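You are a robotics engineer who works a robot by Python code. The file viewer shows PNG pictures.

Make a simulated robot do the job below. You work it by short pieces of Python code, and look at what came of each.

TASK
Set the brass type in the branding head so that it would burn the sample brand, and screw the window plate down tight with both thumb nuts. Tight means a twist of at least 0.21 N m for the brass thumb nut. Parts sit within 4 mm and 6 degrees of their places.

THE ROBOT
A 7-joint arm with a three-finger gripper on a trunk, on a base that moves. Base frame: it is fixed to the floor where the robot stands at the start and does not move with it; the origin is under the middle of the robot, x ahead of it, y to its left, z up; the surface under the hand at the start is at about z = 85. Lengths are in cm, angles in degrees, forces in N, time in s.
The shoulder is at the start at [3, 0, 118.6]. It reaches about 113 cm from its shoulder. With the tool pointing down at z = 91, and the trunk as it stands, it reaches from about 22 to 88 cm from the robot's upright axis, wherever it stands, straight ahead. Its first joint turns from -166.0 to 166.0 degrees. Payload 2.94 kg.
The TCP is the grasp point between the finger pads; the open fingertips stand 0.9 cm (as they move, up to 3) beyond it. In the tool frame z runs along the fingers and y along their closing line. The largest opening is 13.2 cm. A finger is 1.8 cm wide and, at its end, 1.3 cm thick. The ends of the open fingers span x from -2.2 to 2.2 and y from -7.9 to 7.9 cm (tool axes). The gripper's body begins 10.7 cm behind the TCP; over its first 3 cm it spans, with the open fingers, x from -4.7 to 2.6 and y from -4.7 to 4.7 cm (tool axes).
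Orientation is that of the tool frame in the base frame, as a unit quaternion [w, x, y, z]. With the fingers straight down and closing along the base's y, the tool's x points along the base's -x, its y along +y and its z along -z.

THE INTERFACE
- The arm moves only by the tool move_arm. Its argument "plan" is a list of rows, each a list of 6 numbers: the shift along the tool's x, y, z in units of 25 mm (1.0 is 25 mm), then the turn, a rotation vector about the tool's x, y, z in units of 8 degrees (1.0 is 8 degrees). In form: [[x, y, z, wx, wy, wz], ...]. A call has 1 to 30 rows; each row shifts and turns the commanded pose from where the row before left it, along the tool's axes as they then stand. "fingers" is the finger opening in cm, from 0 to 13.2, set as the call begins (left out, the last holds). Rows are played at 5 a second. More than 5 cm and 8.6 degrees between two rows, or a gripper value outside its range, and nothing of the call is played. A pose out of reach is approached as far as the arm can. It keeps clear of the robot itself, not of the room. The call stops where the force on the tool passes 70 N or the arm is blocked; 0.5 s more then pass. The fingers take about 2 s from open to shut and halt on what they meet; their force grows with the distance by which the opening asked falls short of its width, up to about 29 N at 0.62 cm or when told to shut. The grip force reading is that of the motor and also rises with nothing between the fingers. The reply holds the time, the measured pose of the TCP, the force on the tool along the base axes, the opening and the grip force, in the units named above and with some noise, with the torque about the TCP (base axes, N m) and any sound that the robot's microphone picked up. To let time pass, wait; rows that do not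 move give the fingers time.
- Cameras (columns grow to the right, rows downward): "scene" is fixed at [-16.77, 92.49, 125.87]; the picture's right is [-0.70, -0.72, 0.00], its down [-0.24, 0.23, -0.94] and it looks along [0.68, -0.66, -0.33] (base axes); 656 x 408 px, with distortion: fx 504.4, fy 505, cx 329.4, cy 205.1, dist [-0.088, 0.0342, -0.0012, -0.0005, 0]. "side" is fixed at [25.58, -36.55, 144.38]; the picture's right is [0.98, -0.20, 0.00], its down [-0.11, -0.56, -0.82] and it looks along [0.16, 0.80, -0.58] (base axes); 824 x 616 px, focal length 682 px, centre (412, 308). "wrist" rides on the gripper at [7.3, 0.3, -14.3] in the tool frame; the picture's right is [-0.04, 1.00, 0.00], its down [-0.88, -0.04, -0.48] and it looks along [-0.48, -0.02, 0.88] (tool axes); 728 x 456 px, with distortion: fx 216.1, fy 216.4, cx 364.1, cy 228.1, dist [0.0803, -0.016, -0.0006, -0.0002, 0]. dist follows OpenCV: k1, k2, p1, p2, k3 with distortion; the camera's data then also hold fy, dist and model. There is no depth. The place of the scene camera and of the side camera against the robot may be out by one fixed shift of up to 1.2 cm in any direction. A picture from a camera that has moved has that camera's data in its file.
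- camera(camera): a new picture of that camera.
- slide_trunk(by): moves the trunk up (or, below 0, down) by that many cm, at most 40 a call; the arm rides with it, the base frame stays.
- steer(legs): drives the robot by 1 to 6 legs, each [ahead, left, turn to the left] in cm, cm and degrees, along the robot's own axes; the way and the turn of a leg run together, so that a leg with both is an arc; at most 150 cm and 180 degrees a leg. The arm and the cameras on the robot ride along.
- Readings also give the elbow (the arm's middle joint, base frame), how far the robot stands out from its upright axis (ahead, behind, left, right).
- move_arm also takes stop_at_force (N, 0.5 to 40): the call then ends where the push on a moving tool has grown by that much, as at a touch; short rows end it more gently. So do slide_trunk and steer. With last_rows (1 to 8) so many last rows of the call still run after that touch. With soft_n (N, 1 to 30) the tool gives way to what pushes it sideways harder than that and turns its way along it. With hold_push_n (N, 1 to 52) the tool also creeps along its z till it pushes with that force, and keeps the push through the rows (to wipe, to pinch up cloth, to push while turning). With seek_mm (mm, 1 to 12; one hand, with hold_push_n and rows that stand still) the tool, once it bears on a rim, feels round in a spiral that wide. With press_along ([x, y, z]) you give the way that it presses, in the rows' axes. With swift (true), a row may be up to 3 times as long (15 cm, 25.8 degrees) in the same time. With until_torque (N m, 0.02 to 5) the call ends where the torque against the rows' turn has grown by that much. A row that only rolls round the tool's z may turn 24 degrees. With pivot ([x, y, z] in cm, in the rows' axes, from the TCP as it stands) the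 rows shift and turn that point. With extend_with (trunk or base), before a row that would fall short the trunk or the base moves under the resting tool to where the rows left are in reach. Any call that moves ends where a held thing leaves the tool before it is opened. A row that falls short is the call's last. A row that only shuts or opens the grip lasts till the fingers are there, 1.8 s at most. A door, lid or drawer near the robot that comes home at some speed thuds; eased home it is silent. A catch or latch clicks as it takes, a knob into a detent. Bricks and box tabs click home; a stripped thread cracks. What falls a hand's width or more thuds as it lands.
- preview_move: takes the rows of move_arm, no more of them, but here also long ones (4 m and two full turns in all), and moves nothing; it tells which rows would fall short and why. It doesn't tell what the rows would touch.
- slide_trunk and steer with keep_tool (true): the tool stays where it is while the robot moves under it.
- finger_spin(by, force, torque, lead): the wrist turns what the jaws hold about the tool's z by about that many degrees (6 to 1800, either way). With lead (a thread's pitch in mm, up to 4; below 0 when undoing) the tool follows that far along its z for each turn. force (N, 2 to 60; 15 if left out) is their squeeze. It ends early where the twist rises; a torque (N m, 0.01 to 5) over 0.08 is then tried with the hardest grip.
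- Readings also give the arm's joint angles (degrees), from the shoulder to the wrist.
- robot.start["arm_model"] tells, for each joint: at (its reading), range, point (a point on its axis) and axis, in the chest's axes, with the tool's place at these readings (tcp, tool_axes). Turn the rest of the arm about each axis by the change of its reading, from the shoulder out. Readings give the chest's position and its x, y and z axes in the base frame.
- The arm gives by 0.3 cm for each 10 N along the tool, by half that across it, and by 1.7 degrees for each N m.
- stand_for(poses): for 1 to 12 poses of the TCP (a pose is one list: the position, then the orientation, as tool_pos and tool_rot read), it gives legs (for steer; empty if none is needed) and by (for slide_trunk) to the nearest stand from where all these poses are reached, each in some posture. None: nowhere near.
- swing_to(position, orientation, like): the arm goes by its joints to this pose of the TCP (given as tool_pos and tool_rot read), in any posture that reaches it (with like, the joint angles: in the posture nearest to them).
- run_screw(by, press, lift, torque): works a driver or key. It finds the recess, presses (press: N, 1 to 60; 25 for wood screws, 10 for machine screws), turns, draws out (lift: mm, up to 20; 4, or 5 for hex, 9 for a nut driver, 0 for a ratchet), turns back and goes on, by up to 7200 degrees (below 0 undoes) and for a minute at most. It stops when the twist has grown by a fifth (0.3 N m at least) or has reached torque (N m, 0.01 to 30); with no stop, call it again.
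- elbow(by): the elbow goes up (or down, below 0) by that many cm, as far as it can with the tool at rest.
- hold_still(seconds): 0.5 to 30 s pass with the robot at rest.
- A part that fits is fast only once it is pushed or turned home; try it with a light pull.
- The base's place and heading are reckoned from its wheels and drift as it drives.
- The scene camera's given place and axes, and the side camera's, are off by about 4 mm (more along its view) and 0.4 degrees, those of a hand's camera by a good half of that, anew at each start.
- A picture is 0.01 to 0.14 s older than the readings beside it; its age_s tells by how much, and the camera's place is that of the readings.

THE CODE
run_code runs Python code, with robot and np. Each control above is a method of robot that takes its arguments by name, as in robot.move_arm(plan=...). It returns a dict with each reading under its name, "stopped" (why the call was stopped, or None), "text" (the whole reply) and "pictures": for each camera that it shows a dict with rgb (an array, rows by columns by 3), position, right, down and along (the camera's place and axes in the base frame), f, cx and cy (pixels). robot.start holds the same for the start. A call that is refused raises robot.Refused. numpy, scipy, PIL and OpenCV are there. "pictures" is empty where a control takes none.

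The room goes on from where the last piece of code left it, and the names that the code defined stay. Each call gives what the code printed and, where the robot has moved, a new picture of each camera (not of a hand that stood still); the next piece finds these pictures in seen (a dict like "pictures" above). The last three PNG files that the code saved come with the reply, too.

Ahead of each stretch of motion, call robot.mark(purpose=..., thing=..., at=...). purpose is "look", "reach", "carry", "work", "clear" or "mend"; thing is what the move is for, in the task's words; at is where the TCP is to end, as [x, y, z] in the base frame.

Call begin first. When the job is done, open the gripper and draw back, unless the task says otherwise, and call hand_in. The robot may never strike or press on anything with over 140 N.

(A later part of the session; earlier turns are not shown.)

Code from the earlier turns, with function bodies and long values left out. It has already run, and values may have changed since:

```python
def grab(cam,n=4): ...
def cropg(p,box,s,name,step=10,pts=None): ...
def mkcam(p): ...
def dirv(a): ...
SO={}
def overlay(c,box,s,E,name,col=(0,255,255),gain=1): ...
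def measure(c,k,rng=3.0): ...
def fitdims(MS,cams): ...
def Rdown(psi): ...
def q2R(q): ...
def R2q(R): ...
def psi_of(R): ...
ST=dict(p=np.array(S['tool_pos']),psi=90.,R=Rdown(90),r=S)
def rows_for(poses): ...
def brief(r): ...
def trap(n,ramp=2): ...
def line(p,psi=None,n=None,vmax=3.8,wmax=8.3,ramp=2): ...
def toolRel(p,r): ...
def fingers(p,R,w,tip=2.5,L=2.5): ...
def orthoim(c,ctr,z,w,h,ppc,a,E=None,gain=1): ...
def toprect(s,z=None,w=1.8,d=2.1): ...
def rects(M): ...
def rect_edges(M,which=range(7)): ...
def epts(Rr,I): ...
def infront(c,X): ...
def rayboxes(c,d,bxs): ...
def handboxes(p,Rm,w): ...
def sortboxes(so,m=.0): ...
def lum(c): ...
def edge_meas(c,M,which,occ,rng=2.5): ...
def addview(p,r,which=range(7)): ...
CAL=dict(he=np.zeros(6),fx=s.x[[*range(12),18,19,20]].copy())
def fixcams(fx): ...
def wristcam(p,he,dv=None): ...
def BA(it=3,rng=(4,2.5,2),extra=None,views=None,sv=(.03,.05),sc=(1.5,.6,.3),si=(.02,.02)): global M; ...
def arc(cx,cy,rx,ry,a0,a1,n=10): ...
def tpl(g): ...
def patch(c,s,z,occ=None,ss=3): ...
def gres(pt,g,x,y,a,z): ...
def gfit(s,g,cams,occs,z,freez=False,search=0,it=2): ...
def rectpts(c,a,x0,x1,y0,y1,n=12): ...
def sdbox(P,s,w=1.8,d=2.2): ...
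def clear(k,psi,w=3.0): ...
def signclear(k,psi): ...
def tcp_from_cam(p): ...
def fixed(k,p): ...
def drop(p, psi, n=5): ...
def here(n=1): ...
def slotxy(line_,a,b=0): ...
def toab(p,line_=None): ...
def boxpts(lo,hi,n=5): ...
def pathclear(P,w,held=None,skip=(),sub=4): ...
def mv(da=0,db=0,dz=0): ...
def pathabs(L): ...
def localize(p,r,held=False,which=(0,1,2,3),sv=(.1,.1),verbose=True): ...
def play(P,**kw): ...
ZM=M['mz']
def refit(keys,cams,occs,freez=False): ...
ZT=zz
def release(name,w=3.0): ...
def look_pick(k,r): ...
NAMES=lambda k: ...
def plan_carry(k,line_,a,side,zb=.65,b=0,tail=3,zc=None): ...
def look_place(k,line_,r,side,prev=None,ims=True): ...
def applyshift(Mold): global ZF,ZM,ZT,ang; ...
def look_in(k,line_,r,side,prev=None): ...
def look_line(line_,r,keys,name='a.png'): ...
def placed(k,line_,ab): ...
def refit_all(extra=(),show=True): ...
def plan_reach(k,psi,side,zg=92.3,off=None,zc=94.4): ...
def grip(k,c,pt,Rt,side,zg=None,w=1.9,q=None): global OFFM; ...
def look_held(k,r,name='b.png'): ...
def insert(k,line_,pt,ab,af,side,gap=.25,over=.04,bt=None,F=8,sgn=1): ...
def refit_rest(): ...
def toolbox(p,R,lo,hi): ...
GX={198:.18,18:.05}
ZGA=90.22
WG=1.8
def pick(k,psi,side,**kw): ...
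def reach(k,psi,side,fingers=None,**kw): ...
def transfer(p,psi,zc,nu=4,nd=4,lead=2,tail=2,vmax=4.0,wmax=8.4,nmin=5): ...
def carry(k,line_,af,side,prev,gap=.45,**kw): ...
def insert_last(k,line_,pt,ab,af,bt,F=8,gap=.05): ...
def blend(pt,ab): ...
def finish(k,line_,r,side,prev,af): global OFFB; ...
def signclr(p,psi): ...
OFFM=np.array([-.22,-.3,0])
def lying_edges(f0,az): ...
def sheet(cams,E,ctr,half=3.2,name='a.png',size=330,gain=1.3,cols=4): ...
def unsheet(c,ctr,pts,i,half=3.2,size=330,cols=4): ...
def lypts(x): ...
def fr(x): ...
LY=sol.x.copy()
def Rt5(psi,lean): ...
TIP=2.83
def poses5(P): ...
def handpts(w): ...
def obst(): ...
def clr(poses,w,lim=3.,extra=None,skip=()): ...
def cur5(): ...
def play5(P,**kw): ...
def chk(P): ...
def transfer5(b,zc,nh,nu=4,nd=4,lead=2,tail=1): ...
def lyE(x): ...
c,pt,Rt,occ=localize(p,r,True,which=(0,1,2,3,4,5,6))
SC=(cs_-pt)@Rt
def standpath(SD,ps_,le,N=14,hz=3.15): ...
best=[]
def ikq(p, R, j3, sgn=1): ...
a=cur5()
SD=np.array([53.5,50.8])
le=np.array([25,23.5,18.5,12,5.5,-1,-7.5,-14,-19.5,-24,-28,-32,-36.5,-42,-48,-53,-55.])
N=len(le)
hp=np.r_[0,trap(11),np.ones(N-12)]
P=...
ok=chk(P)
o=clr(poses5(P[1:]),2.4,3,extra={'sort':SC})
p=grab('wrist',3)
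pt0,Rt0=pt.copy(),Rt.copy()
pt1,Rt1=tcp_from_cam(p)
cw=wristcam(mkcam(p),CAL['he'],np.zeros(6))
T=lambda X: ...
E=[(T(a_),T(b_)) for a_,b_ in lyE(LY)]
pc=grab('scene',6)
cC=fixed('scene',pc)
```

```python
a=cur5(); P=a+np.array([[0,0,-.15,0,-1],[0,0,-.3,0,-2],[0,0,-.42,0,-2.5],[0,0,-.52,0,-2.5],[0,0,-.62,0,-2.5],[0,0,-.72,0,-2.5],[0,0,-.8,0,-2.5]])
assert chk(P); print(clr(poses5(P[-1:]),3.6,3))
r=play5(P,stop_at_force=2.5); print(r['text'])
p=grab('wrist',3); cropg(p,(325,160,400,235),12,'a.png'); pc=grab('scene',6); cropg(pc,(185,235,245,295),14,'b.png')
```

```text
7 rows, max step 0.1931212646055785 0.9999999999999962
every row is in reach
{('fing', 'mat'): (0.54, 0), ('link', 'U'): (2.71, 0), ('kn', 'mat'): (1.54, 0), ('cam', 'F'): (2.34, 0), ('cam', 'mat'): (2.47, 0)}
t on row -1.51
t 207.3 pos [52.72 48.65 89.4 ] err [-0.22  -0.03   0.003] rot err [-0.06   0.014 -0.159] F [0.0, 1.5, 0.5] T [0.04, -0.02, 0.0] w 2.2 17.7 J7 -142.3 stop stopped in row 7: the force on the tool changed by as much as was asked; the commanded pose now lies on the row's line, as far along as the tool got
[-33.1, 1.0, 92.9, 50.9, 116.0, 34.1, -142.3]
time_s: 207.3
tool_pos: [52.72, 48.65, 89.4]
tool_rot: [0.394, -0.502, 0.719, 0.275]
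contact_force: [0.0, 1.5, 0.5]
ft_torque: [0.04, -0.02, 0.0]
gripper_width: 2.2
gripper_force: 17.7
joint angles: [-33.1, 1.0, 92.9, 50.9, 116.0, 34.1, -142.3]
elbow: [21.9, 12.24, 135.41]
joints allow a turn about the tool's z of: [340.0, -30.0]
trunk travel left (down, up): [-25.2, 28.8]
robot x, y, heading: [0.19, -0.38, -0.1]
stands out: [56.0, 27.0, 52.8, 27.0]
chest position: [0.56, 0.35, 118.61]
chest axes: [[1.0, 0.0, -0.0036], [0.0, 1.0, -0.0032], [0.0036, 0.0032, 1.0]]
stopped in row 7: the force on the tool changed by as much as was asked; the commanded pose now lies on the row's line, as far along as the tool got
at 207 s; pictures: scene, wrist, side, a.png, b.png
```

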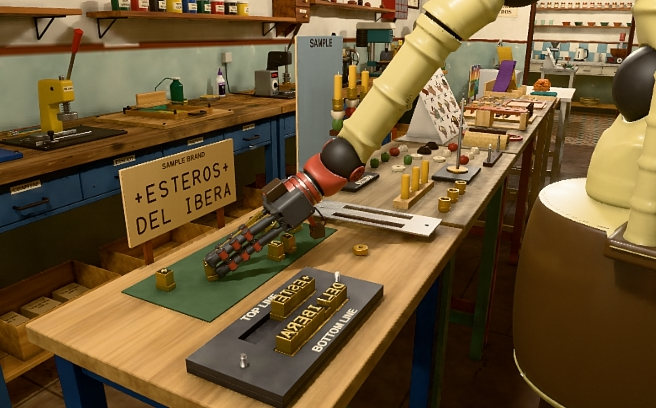

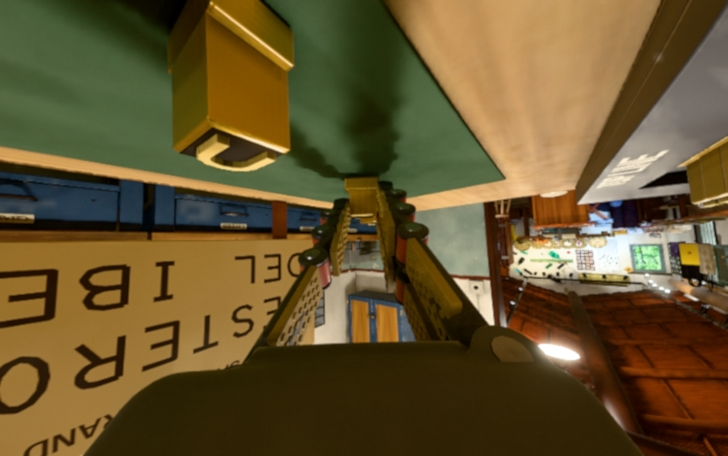

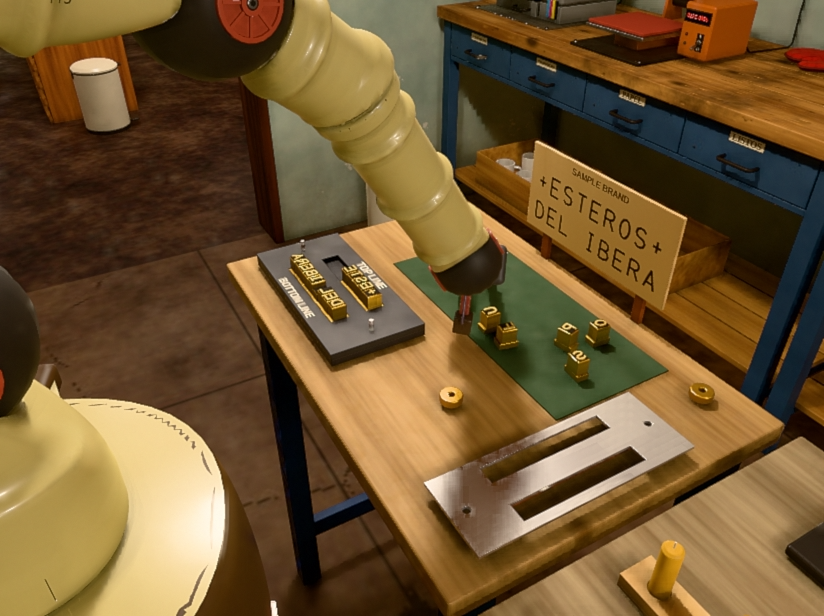

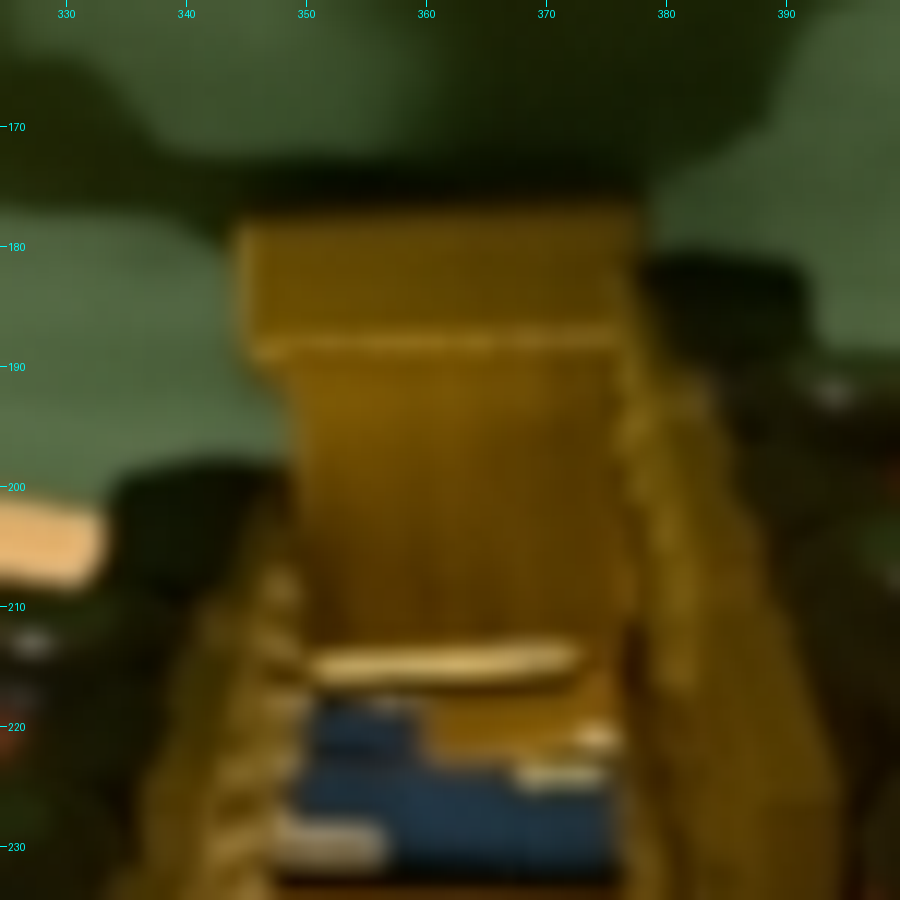

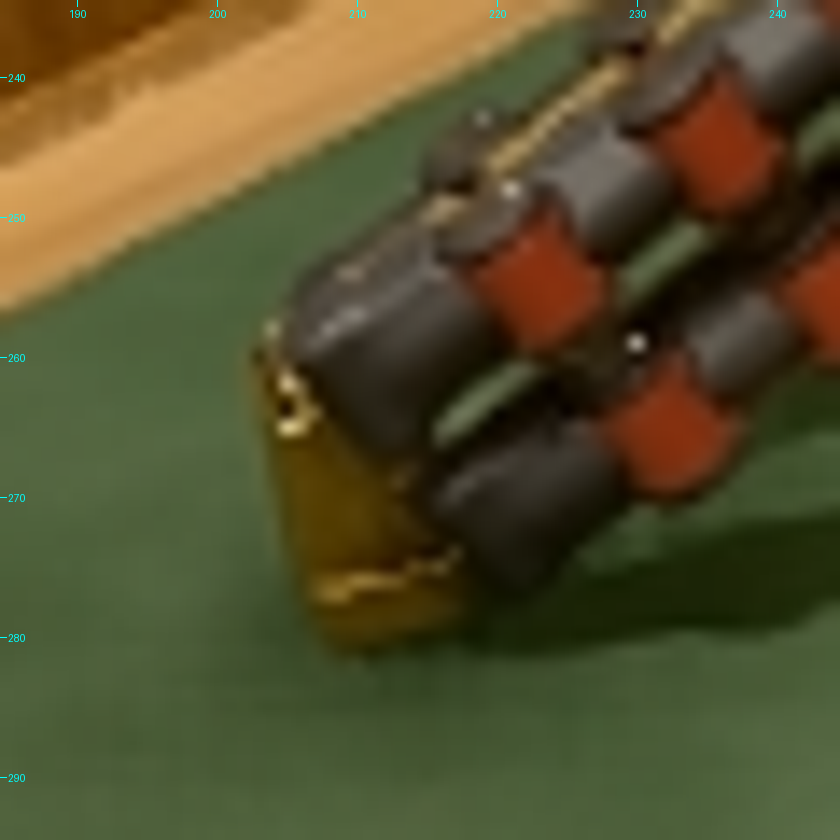

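```python
r=play5([cur5()],fingers=3.6)
pc=grab('scene',6); cropg(pc,(185,235,245,295),14,'b.png'); p=grab('wrist',3); cropg(p,(325,160,400,235),12,'a.png')
```

```text
t 208.2 pos [52.69 48.61 89.39] err [-0.25  -0.07  -0.007] rot err [-0.091  0.059 -0.217] F [0.3, -1.0, 0.8] T [-0.01, 0.03, 0.03] w 3.67 0.1 J7 -142.3 stop None
[-33.1, 0.9, 92.9, 51.0, 115.9, 34.1, -142.3]
at 208 s; pictures: scene, wrist, side, b.png, a.png
```

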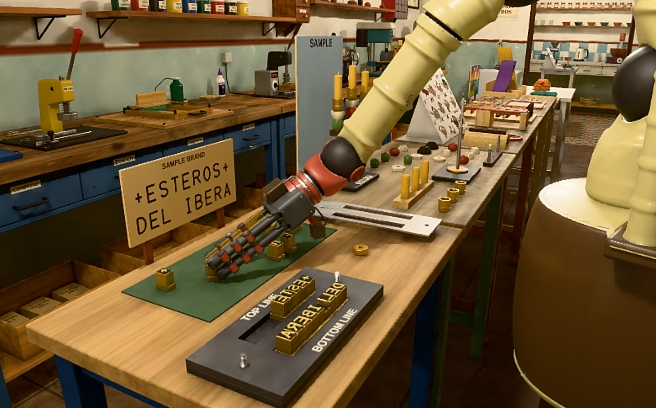

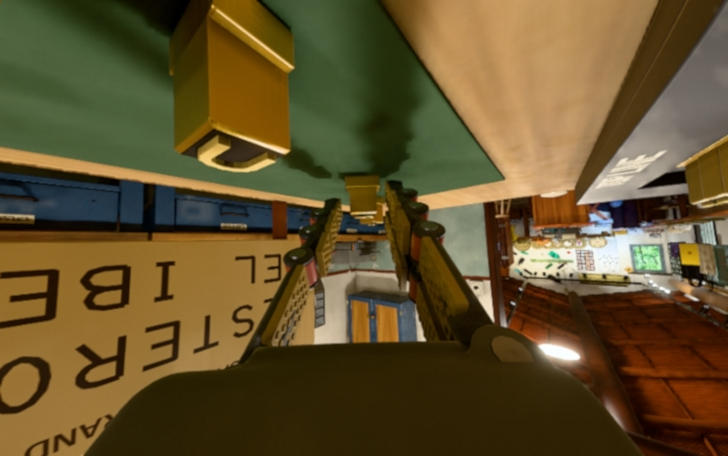

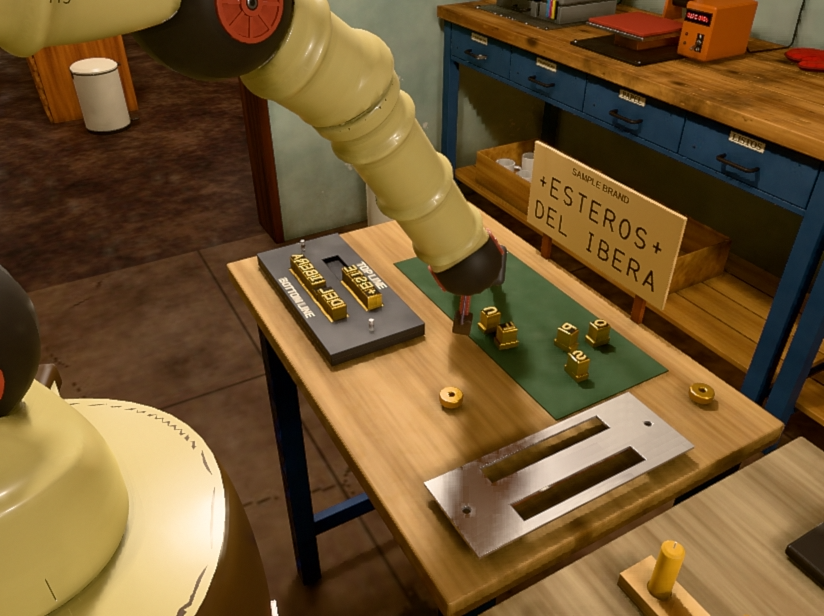

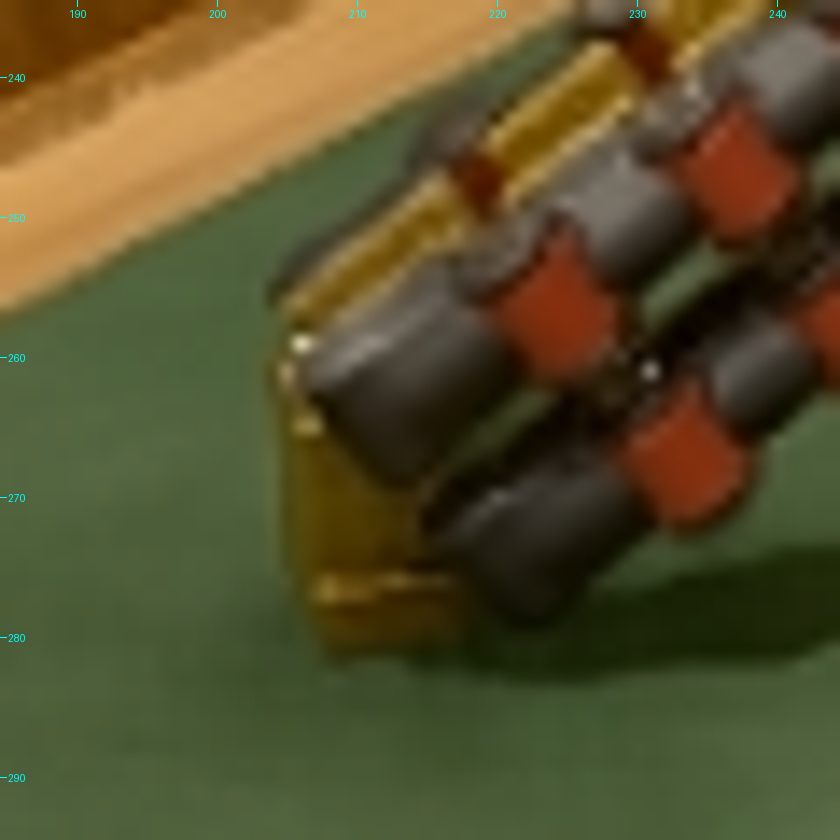

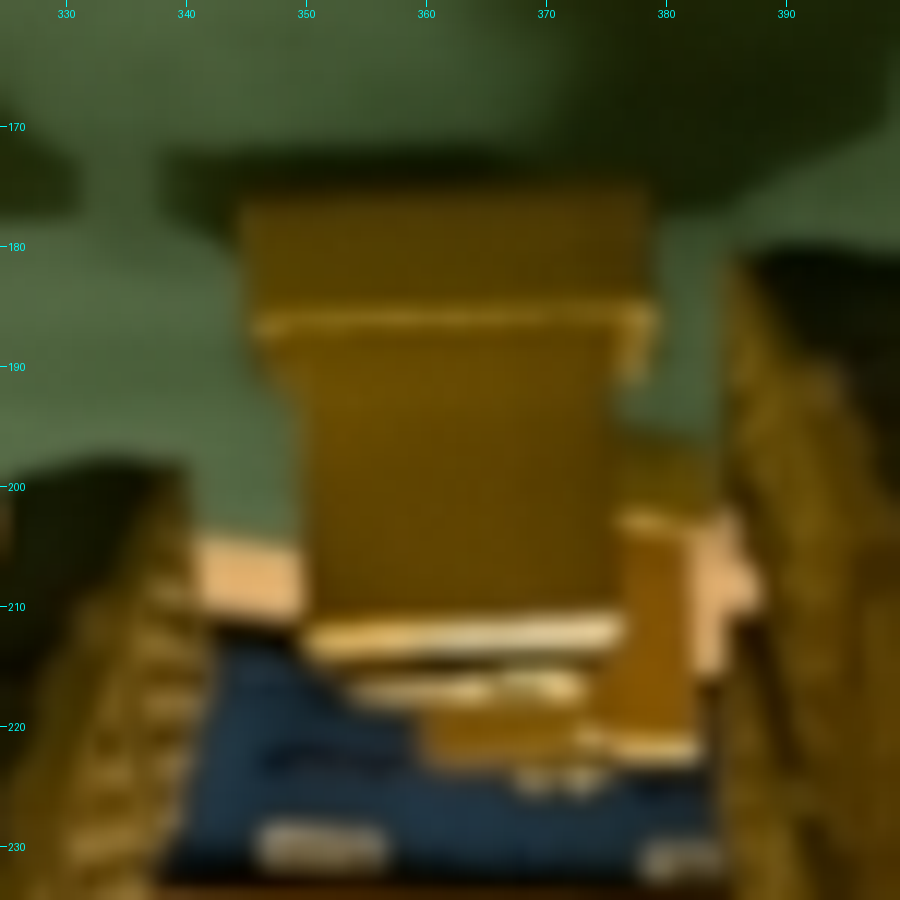

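```python
a=cur5(); tipa=a[:2]+[-.25,-.1]; cen=tipa-.14*dirv(70)[:2]
SO['Rb'].update(p=np.r_[cen,ZT],a=160.,h=3.3,gone=False,z0=ZM); s=SO['Rb']
le=np.array([-56.5,-52,-46,-40,-35,-30.5,-26,-21,-15,-8.5,-3,0,0.]); N=len(le)
tg=np.r_[cen-(Rdown(160)@[GX[18],.02,0])[:2],92.3-TIP]-OFFM
P=np.c_[a[:2]+np.r_[trap(N-1),1][:,None]*(tg[:2]-a[:2]),a[2]+np.r_[trap(5,1.5),np.ones(N-5)]*(ZM+4.9-a[2])+np.r_[np.zeros(N-5),trap(5)]*(tg[2]-ZM-4.9),np.full(N,160.),le]
assert chk(P); print(clr(poses5(P),3.6,3))
robot.mark(purpose='mend',thing='brass type R, grip anew from above',at=[float(tg[0]),float(tg[1]),ZGA])
r=play5(P); ST['lean']=0.
c,pt,Rt=look_pick('Rb',r)
```

```text
13 rows, max step 0.8644518513942773 6.5
every row is in reach
{('fing', 'mat'): (0.99, 0), ('kn', 'mat'): (2.02, 0), ('cam', 'F'): (2.61, 0)}
t 211.4 pos [53.57 50.64 92.27] err [-0.18  -0.215 -0.006] rot err [ 0.225 -0.122  0.05 ] F [-0.1, 0.4, -0.4] T [-0.04, -0.01, -0.01] w 3.67 0.0 J7 -25.1 stop None
[-45.0, 45.5, 10.3, 75.1, 0.1, 48.6, -25.1]
loc n 149 dv [-0.025  0.069 -0.085 -0.034  0.031 -0.097] tcp [53.533 50.678 92.308] -cam [-0.021  0.056 -0.09 ] -read [-0.037  0.038  0.038] -cmd [-0.217 -0.177  0.031]
glyph [0.86] moved [0.026 0.099 0.   ] -3.8 in hand [-0.084  0.1    3.501] model in hand [0.018 0.09  3.501]
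at 211 s; pictures: scene, wrist, side, a.png
```

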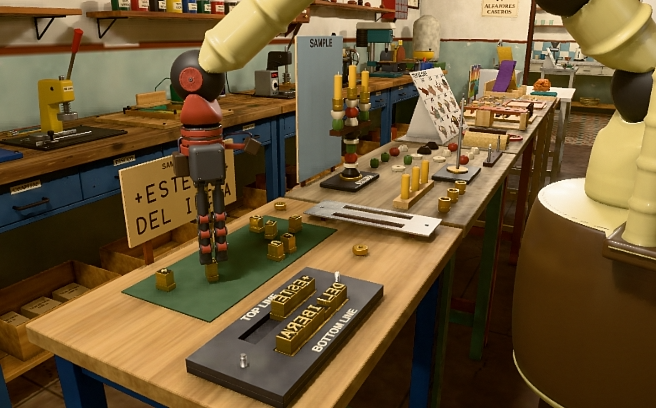

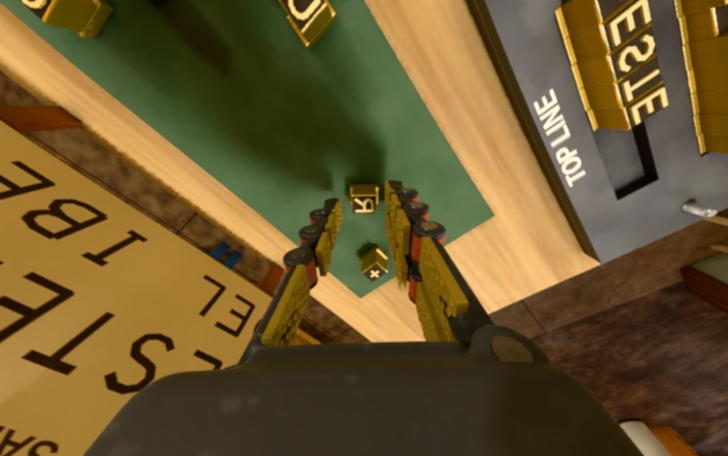

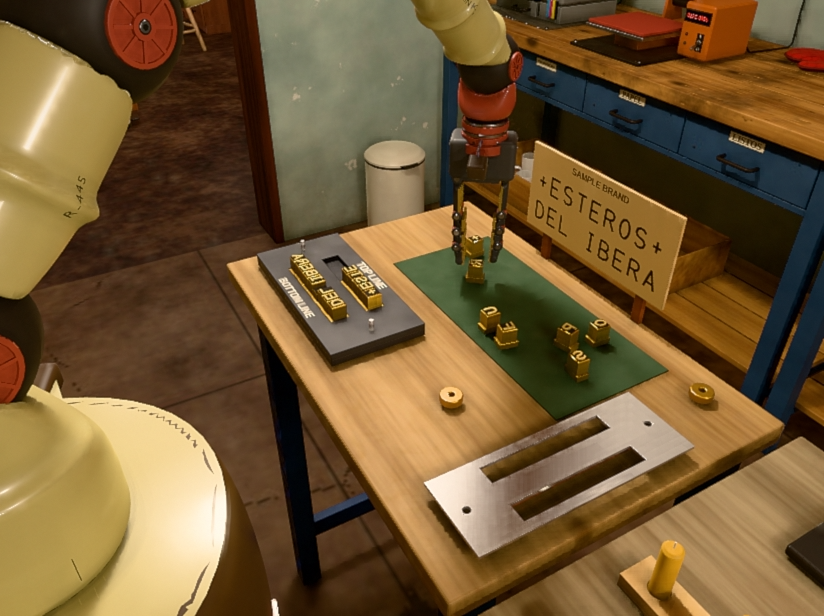

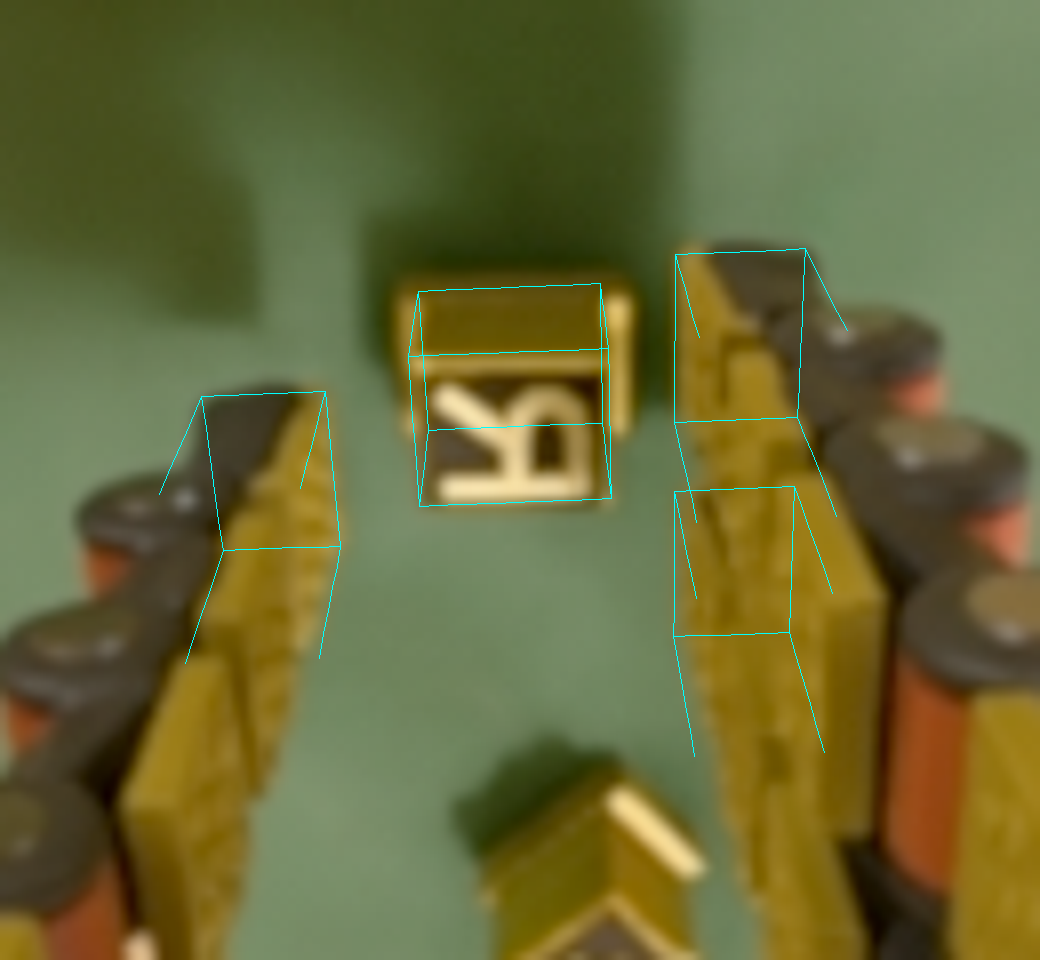

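```python
k='Rb'; s=SO[k]; q=dict(s); sc=gfit(q,'R',[c],[None],ZT,search=.3); q['a']=157.8; s['p']=q['p']; s['a']=q['a']
r=grip(k,c,pt,Rt,18,q=q,w=WG); look_held(k,r); print('offset',s['ih'][0])
```

```text
t 212.6 pos [53.52 50.87 90.09] err [-0.2   -0.138 -0.099] rot err [-0.159  0.031  0.141] F [0.0, 0.3, -0.6] T [-0.02, 0.0, -0.01] w 3.67 0.1 J7 -22.9 stop None
t 214.1 pos [53.51 50.86 90.08] err [-0.21  -0.148 -0.109] rot err [ 0.287 -0.221  0.141] F [-0.4, -0.1, 1.0] T [-0.05, 0.07, 0.0] w 2.19 16.4 J7 -23.0 stop None
loc n 128 dv [ 0.012  0.041  0.017 -0.061 -0.04  -0.064] tcp [53.493 50.847 90.191] -cam [0.029 0.022 0.012] -read [-0.017 -0.013  0.111] -cmd [-0.227 -0.161  0.003]
model in hand [ 0.06  -0.007  1.385] hz 4.91
glyph [0.83] in hand [0.007 0.011 1.385] yaw -1.8
offset 0.06030216417601625
at 214 s; pictures: scene, wrist, side, b.png
```

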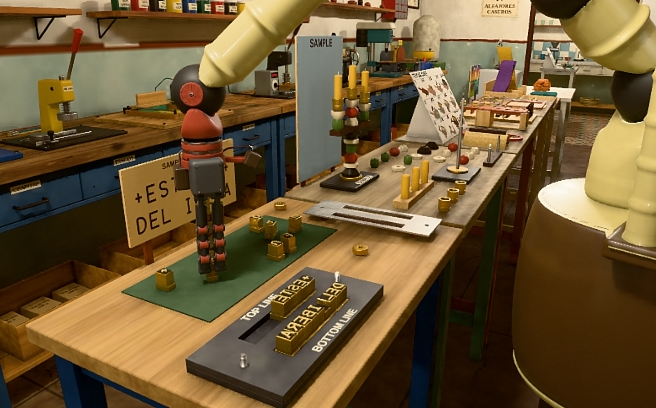

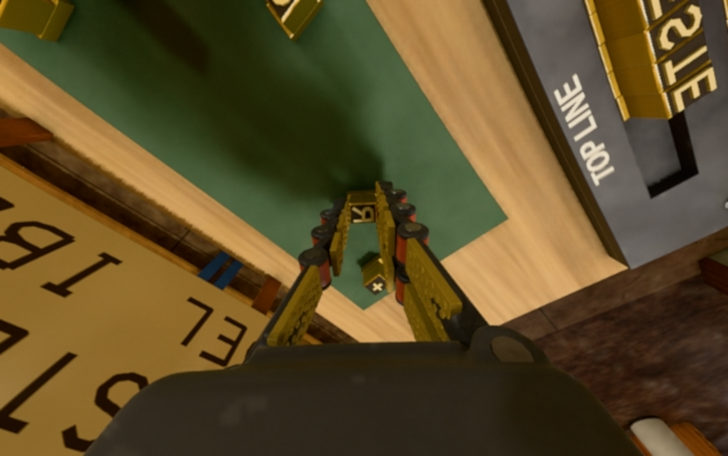

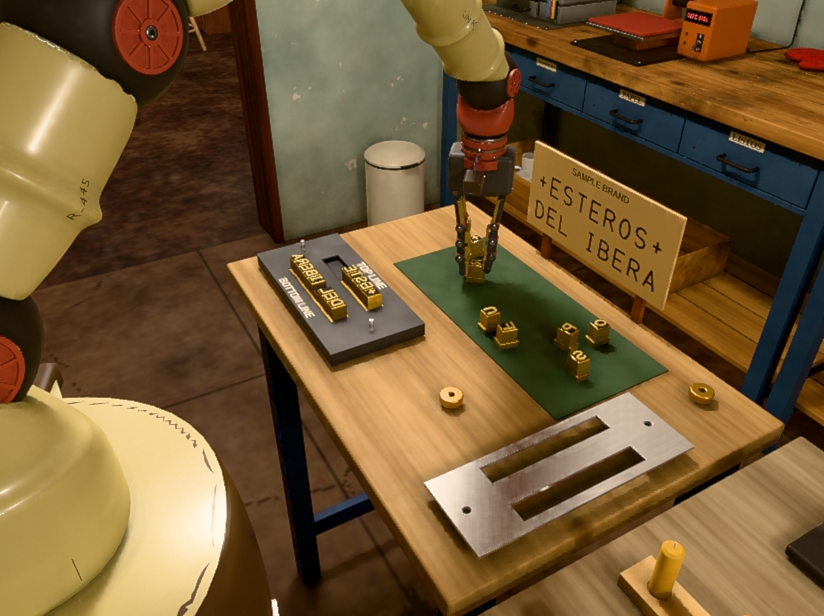

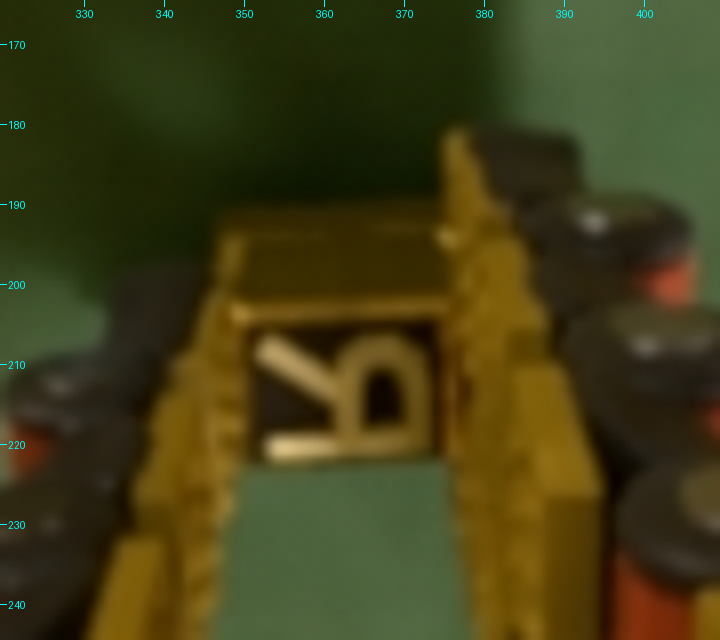

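```python
s['ih'][0]=.03
print(toab(SO['Ea']['p'],'T'),toab(SO['T']['p'],'T'))
af=-1.74
c,pt,Rt,ab=carry('Rb','T',af,18,['T','Ea'],gap=.4,zc=96.2)
```

```text
[ 0.192 -0.025] [1.988 0.023]
24 rows; clear {'Ea': (0.26, 23)}
t 219.5 pos [33.29 53.45 92.85] err [-0.181 -0.143 -0.136] rot err [ 0.051 -0.32   0.189] F [0.1, 0.2, -0.8] T [0.01, -0.01, -0.01] w 2.19 16.7 J7 132.7 stop None
loc n 118 dv [-0.079 -0.159 -0.067 -0.026  0.03  -0.   ] tcp [33.264 53.263 92.888] -cam [-0.087 -0.165 -0.065] -read [-0.026 -0.187  0.038] -cmd [-0.207 -0.33  -0.098]
glyph [0.9] held ab [-1.991 -0.003] in hand [-0.003  0.027  1.385] bottom over head 0.61 tilt/yaw [ 0.087 -0.158  0.077]
 prev T [0.95] [1.844 0.025] model [1.988 0.023]
 prev Ea None [ 0.192 -0.025] model [ 0.192 -0.025]
at 219 s; pictures: scene, wrist, side, a.png
```

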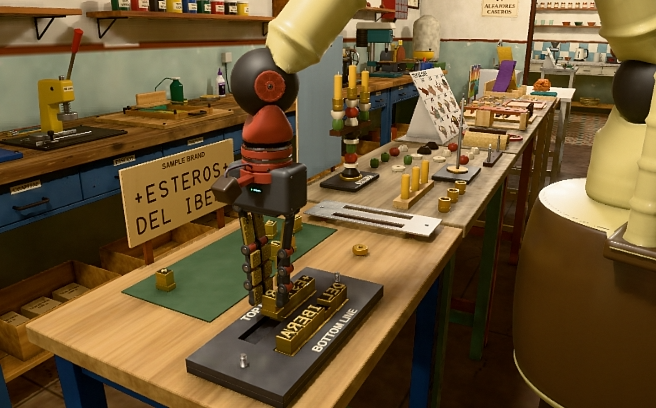

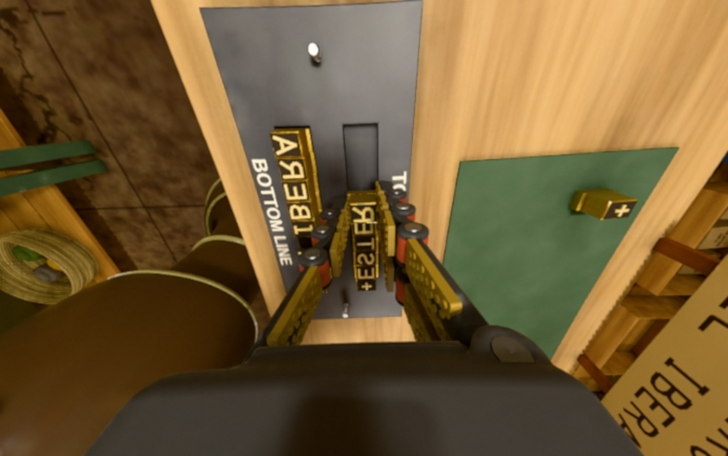

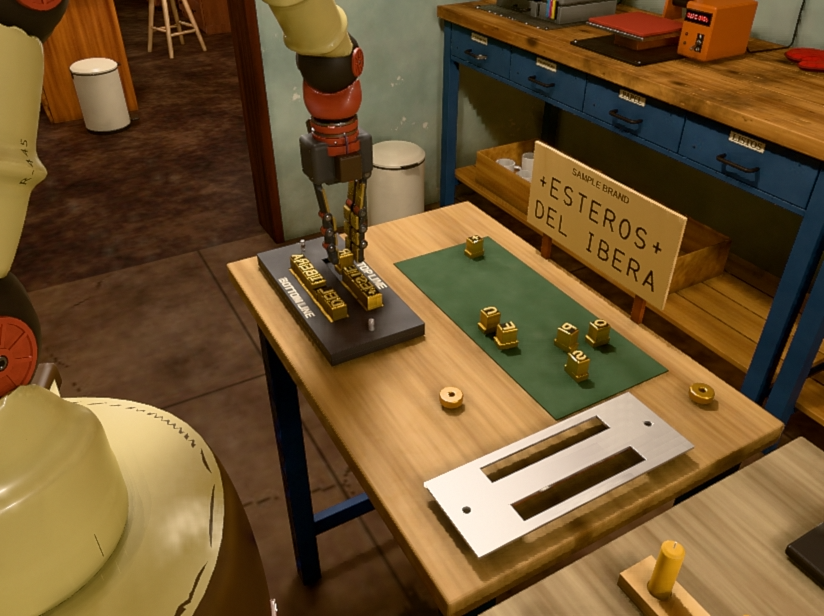

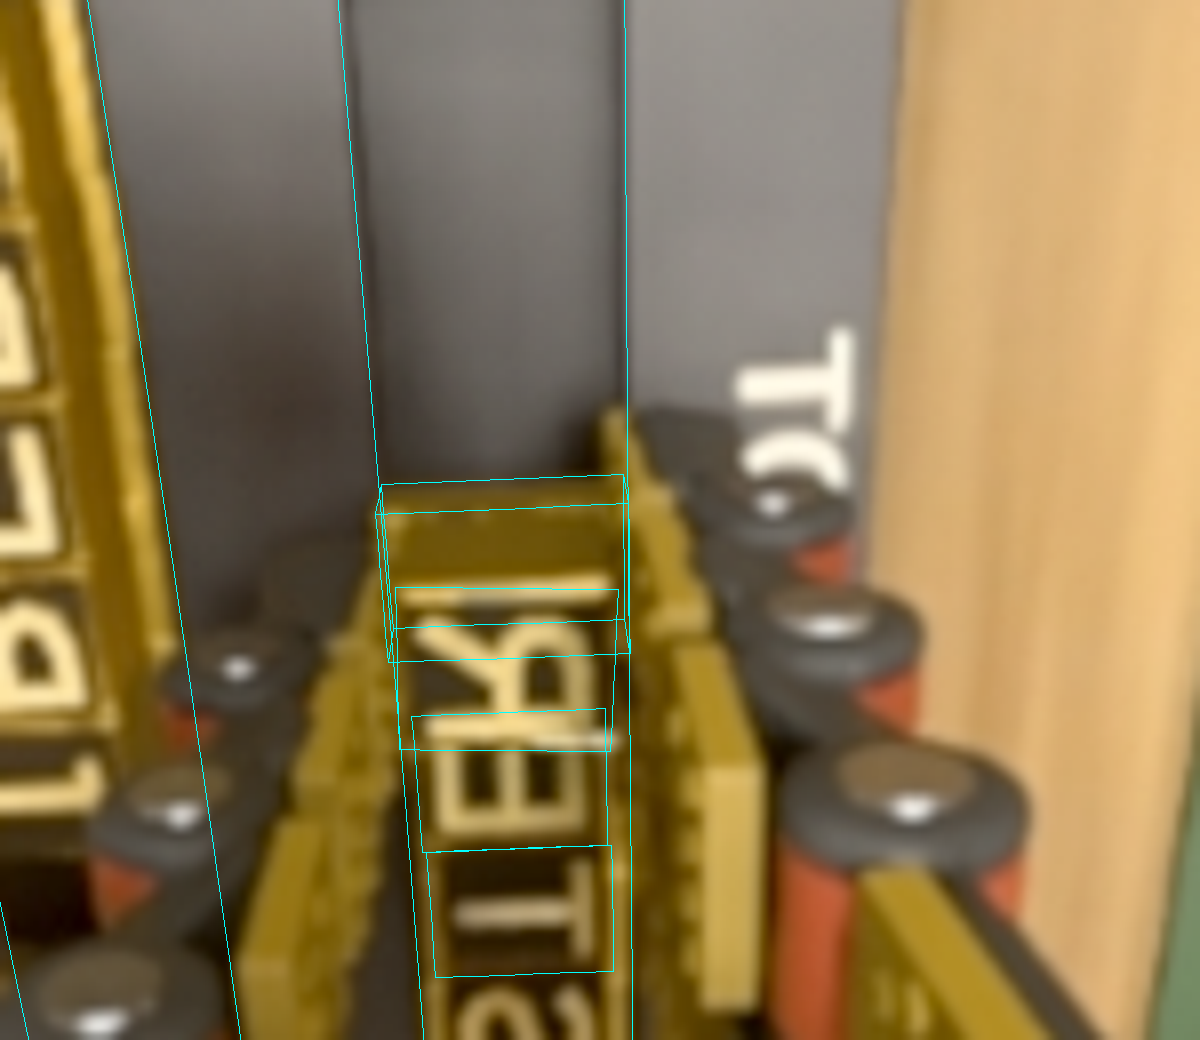

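```python
af=-1.755
r=insert('Rb','T',pt,blend(pt,ab),af,18,bt=.04,gap=.24,over=.04); print(finish('Rb','T',r,18,['T','Ea'],af))
```

```text
hover offset b -0.3 usual -0.26
t 221.4 pos [33.42 53.07 91.33] err [-0.158 -0.268 -0.047] rot err [ 0.144 -0.387  0.029] F [-0.1, 0.5, -1.2] T [0.01, -0.01, 0.03] w 2.19 17.2 J7 132.5 stop None
loc n 121 dv [ 0.022 -0.054 -0.136  0.058  0.034  0.016] tcp [33.31  52.972 91.269] -cam [ 0.016 -0.039 -0.145] -read [-0.11  -0.098 -0.061] -cmd [-0.268 -0.366 -0.108]
glyph [0.91] held ab [-1.702 -0.049] in hand [-0.002  0.027  1.385] bottom over head -1.01 tilt/yaw [ 0.098 -0.194  0.122]
 prev Ea [0.94] [ 0.042 -0.037] model [ 0.192 -0.025]
t 222.1 pos [33.45 53.11 91.36] err [-0.128 -0.228 -0.017] rot err [ 0.051 -0.32  -0.039] F [-0.1, -0.2, -0.3] T [-0.01, -0.02, -0.04] w 2.95 0.1 J7 132.5 stop None
loc n 121 dv [ 0.084 -0.085  0.001  0.032  0.049  0.016] tcp [33.337 53.011 91.294] -cam [ 0.074 -0.077 -0.005] -read [-0.113 -0.099 -0.066] -cmd [-0.24  -0.327 -0.083]
  T [0.98] [1.814 0.032] 0.1
  Ea [0.94] [ 0.024 -0.042] 0.1
  Rb [0.97] [-1.818  0.002] -1.5
True
at 222 s; pictures: scene, wrist, side, a.png, d.png
```

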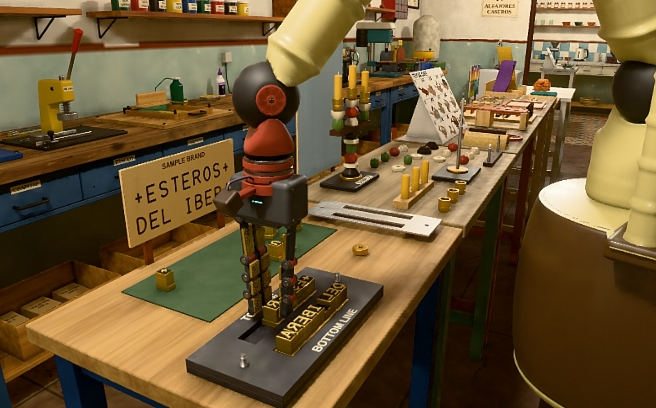

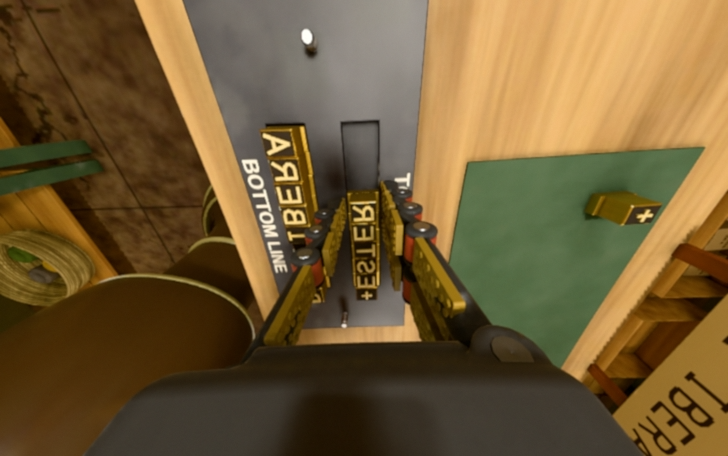

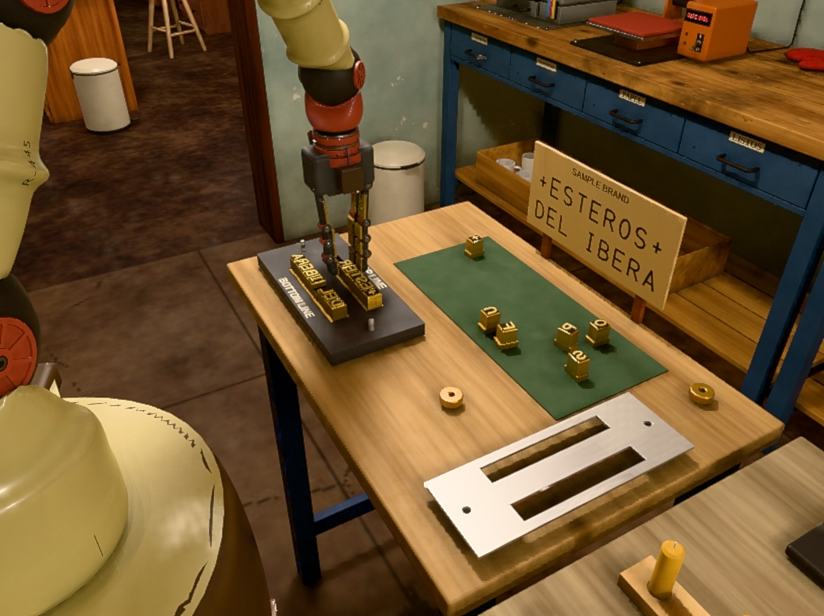

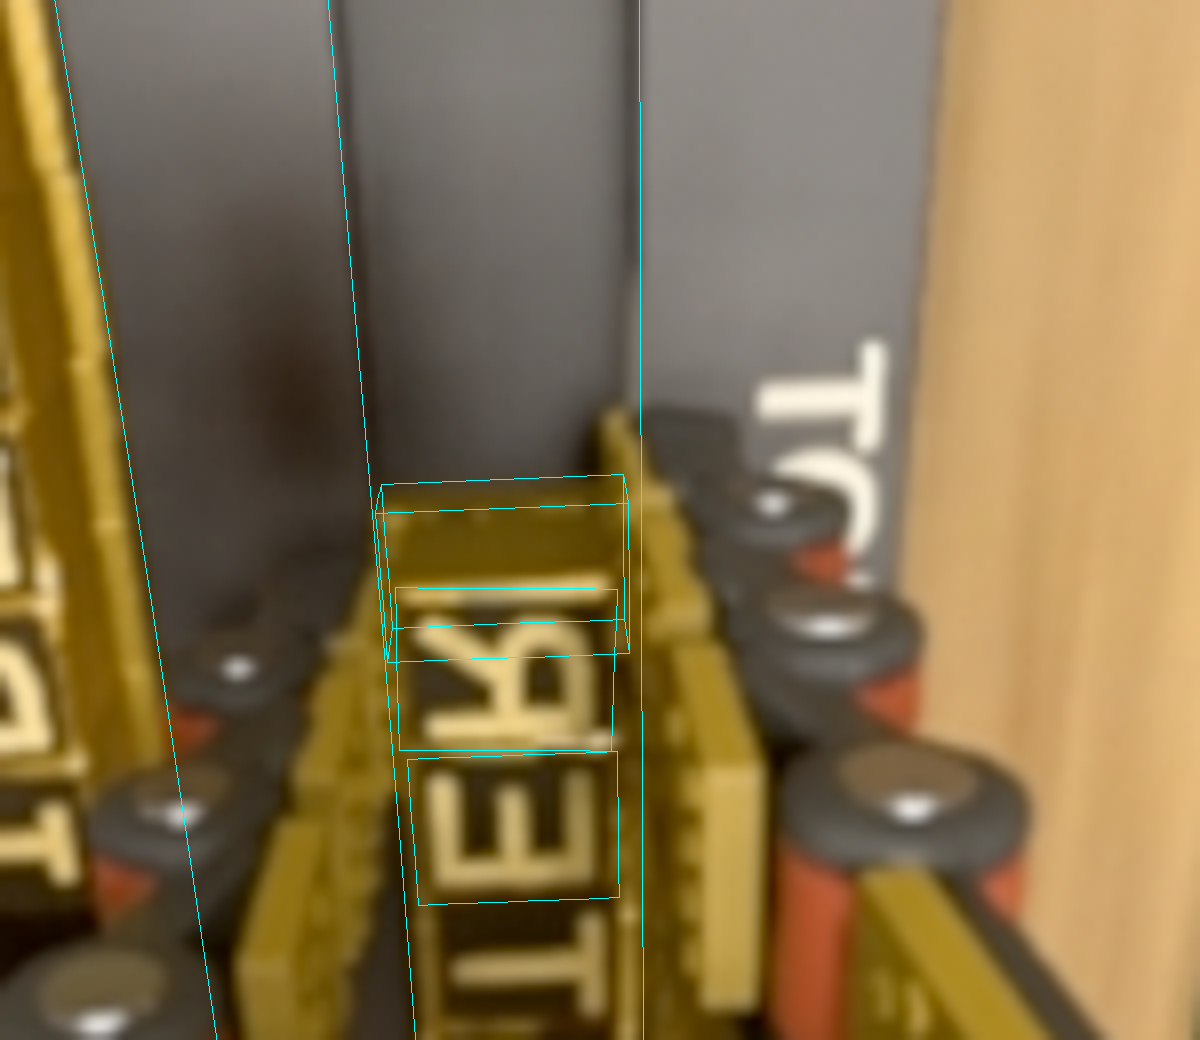

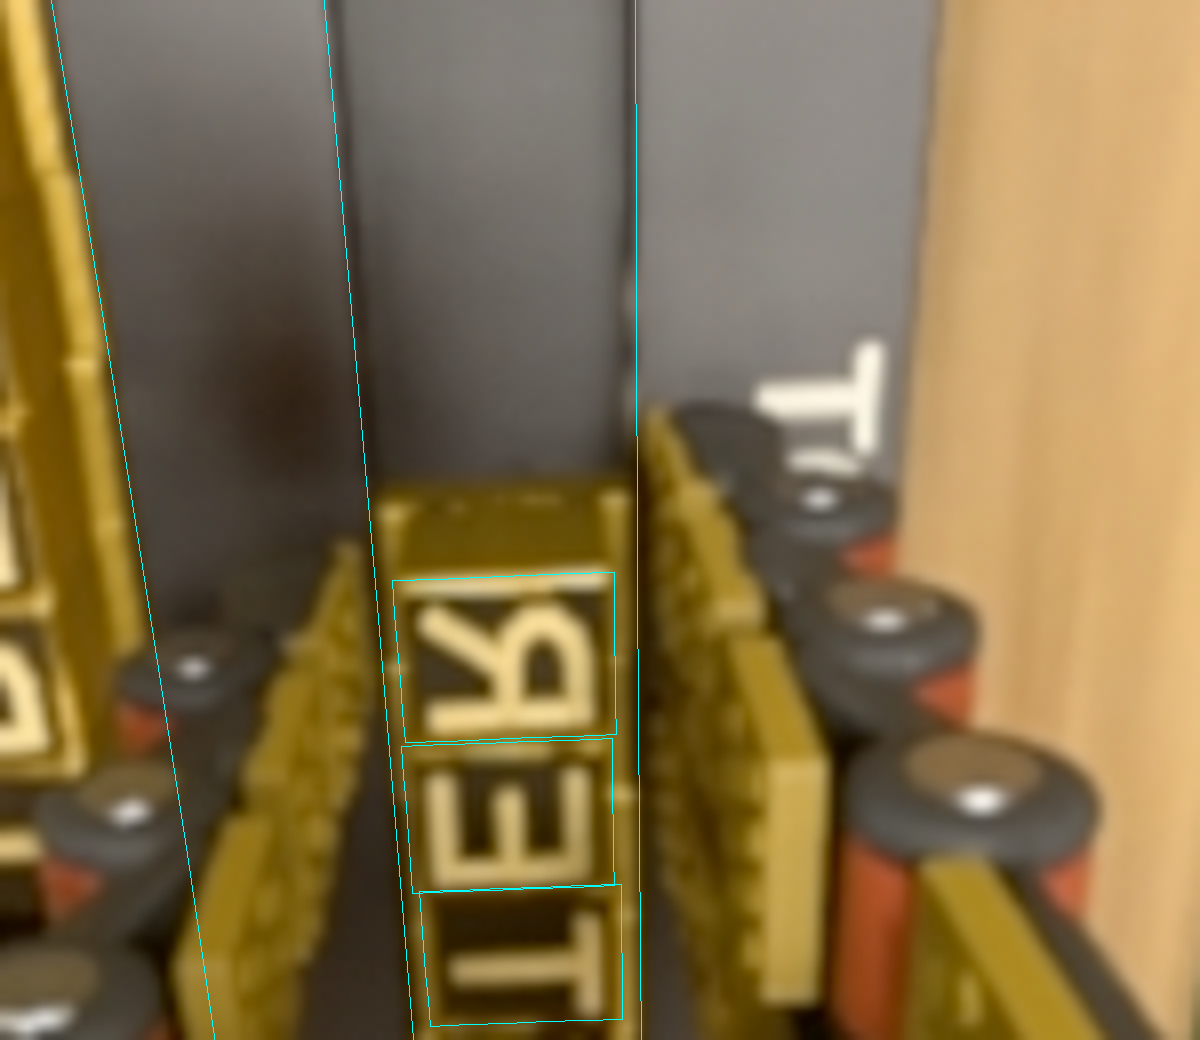

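```python
refit_rest(); print(SO['O'],signclr(SO['O']['p'],SO['O']['a']))
OFFM=np.array([-.23,-.14,.02])
r=pick('O',SO['O']['a'],18)
af=-3.59
c,pt,Rt,ab=carry('O','T',af,18,['Ea','Rb'],gap=.4,zc=96.2)
```

```text
{'p': array([65.82 , 32.042, 88.806]), 'a': np.float64(12.085696366967058), 'h': 3.3, 'z0': np.float64(85.27614052481046)} 2.6
15 rows; clear {'T': (0.72, 1), 'Ea': (0.21, 0), 'Rb': (0.15, 0), 'O': (0.35, 15), 'P': (0.55, 15)}
t 225.7 pos [65.78 31.77 92.4 ] err [-0.261 -0.359  0.12 ] rot err [ 0.106 -0.233 -0.157] F [0.0, -0.9, 0.4] T [-0.02, 0.06, -0.03] w 2.95 0.1 J7 104.6 stop None
loc n 64 dv [ 0.008 -0.057  0.028 -0.078  0.015 -0.004] tcp [65.82  31.672 92.351] -cam [ 0.003 -0.076  0.037] -read [ 0.04  -0.098 -0.049] -cmd [-0.221 -0.458  0.071]
glyph [0.98] moved [ 0.045 -0.064  0.   ] 2.6 in hand [0.277 0.107 3.547] model in hand [0.35  0.076 3.547]
t 226.9 pos [65.77 32.1  90.18] err [-0.309 -0.27   0.031] rot err [ 0.    0.   -0.13] F [0.1, -1.3, -0.6] T [0.01, 0.0, 0.02] w 2.95 0.1 J7 102.4 stop None
t 227.9 pos [65.81 32.12 90.17] err [-0.269 -0.25   0.021] rot err [ 0.    0.   -0.13] F [1.2, 0.2, 0.4] T [0.02, 0.0, 0.02] w 2.19 17.3 J7 102.4 stop None
loc n 60 dv [ 0.022  0.048  0.008  0.136 -0.101  0.012] tcp [65.734 32.131 90.124] -cam [ 0.049  0.083 -0.006] -read [-0.076  0.011 -0.046] -cmd [-0.345 -0.239 -0.024]
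model in hand [-0.183  0.089  1.318] hz 4.85
glyph [0.97] in hand [-0.082  0.023  1.318] yaw 0.4
offset -0.08185553250183271
17 rows; clear {'Rb': (0.2, 16)}
t 231.8 pos [32.62 55.45 92.88] err [-0.219 -0.11  -0.065] rot err [-0.109 -0.346 -0.039] F [0.5, -0.4, -0.5] T [-0.01, 0.02, -0.01] w 2.19 16.8 J7 134.2 stop None
loc n 119 dv [-0.026 -0.241 -0.065 -0.03   0.003 -0.011] tcp [32.555 55.231 92.814] -cam [-0.028 -0.249 -0.061] -read [-0.065 -0.219 -0.066] -cmd [-0.284 -0.328 -0.131]
glyph [0.94] held ab [-3.992 -0.07 ] in hand [-0.088  0.026  1.319] bottom over head 0.6 tilt/yaw [-0.139 -0.068 -0.003]
 prev Ea [0.94] [ 0.084 -0.035] model [ 0.024 -0.042]
 prev Rb [0.95] [-1.775  0.01 ] model [-1.818  0.002]
at 232 s; pictures: scene, wrist, side, c.png, b.png, a.png
```

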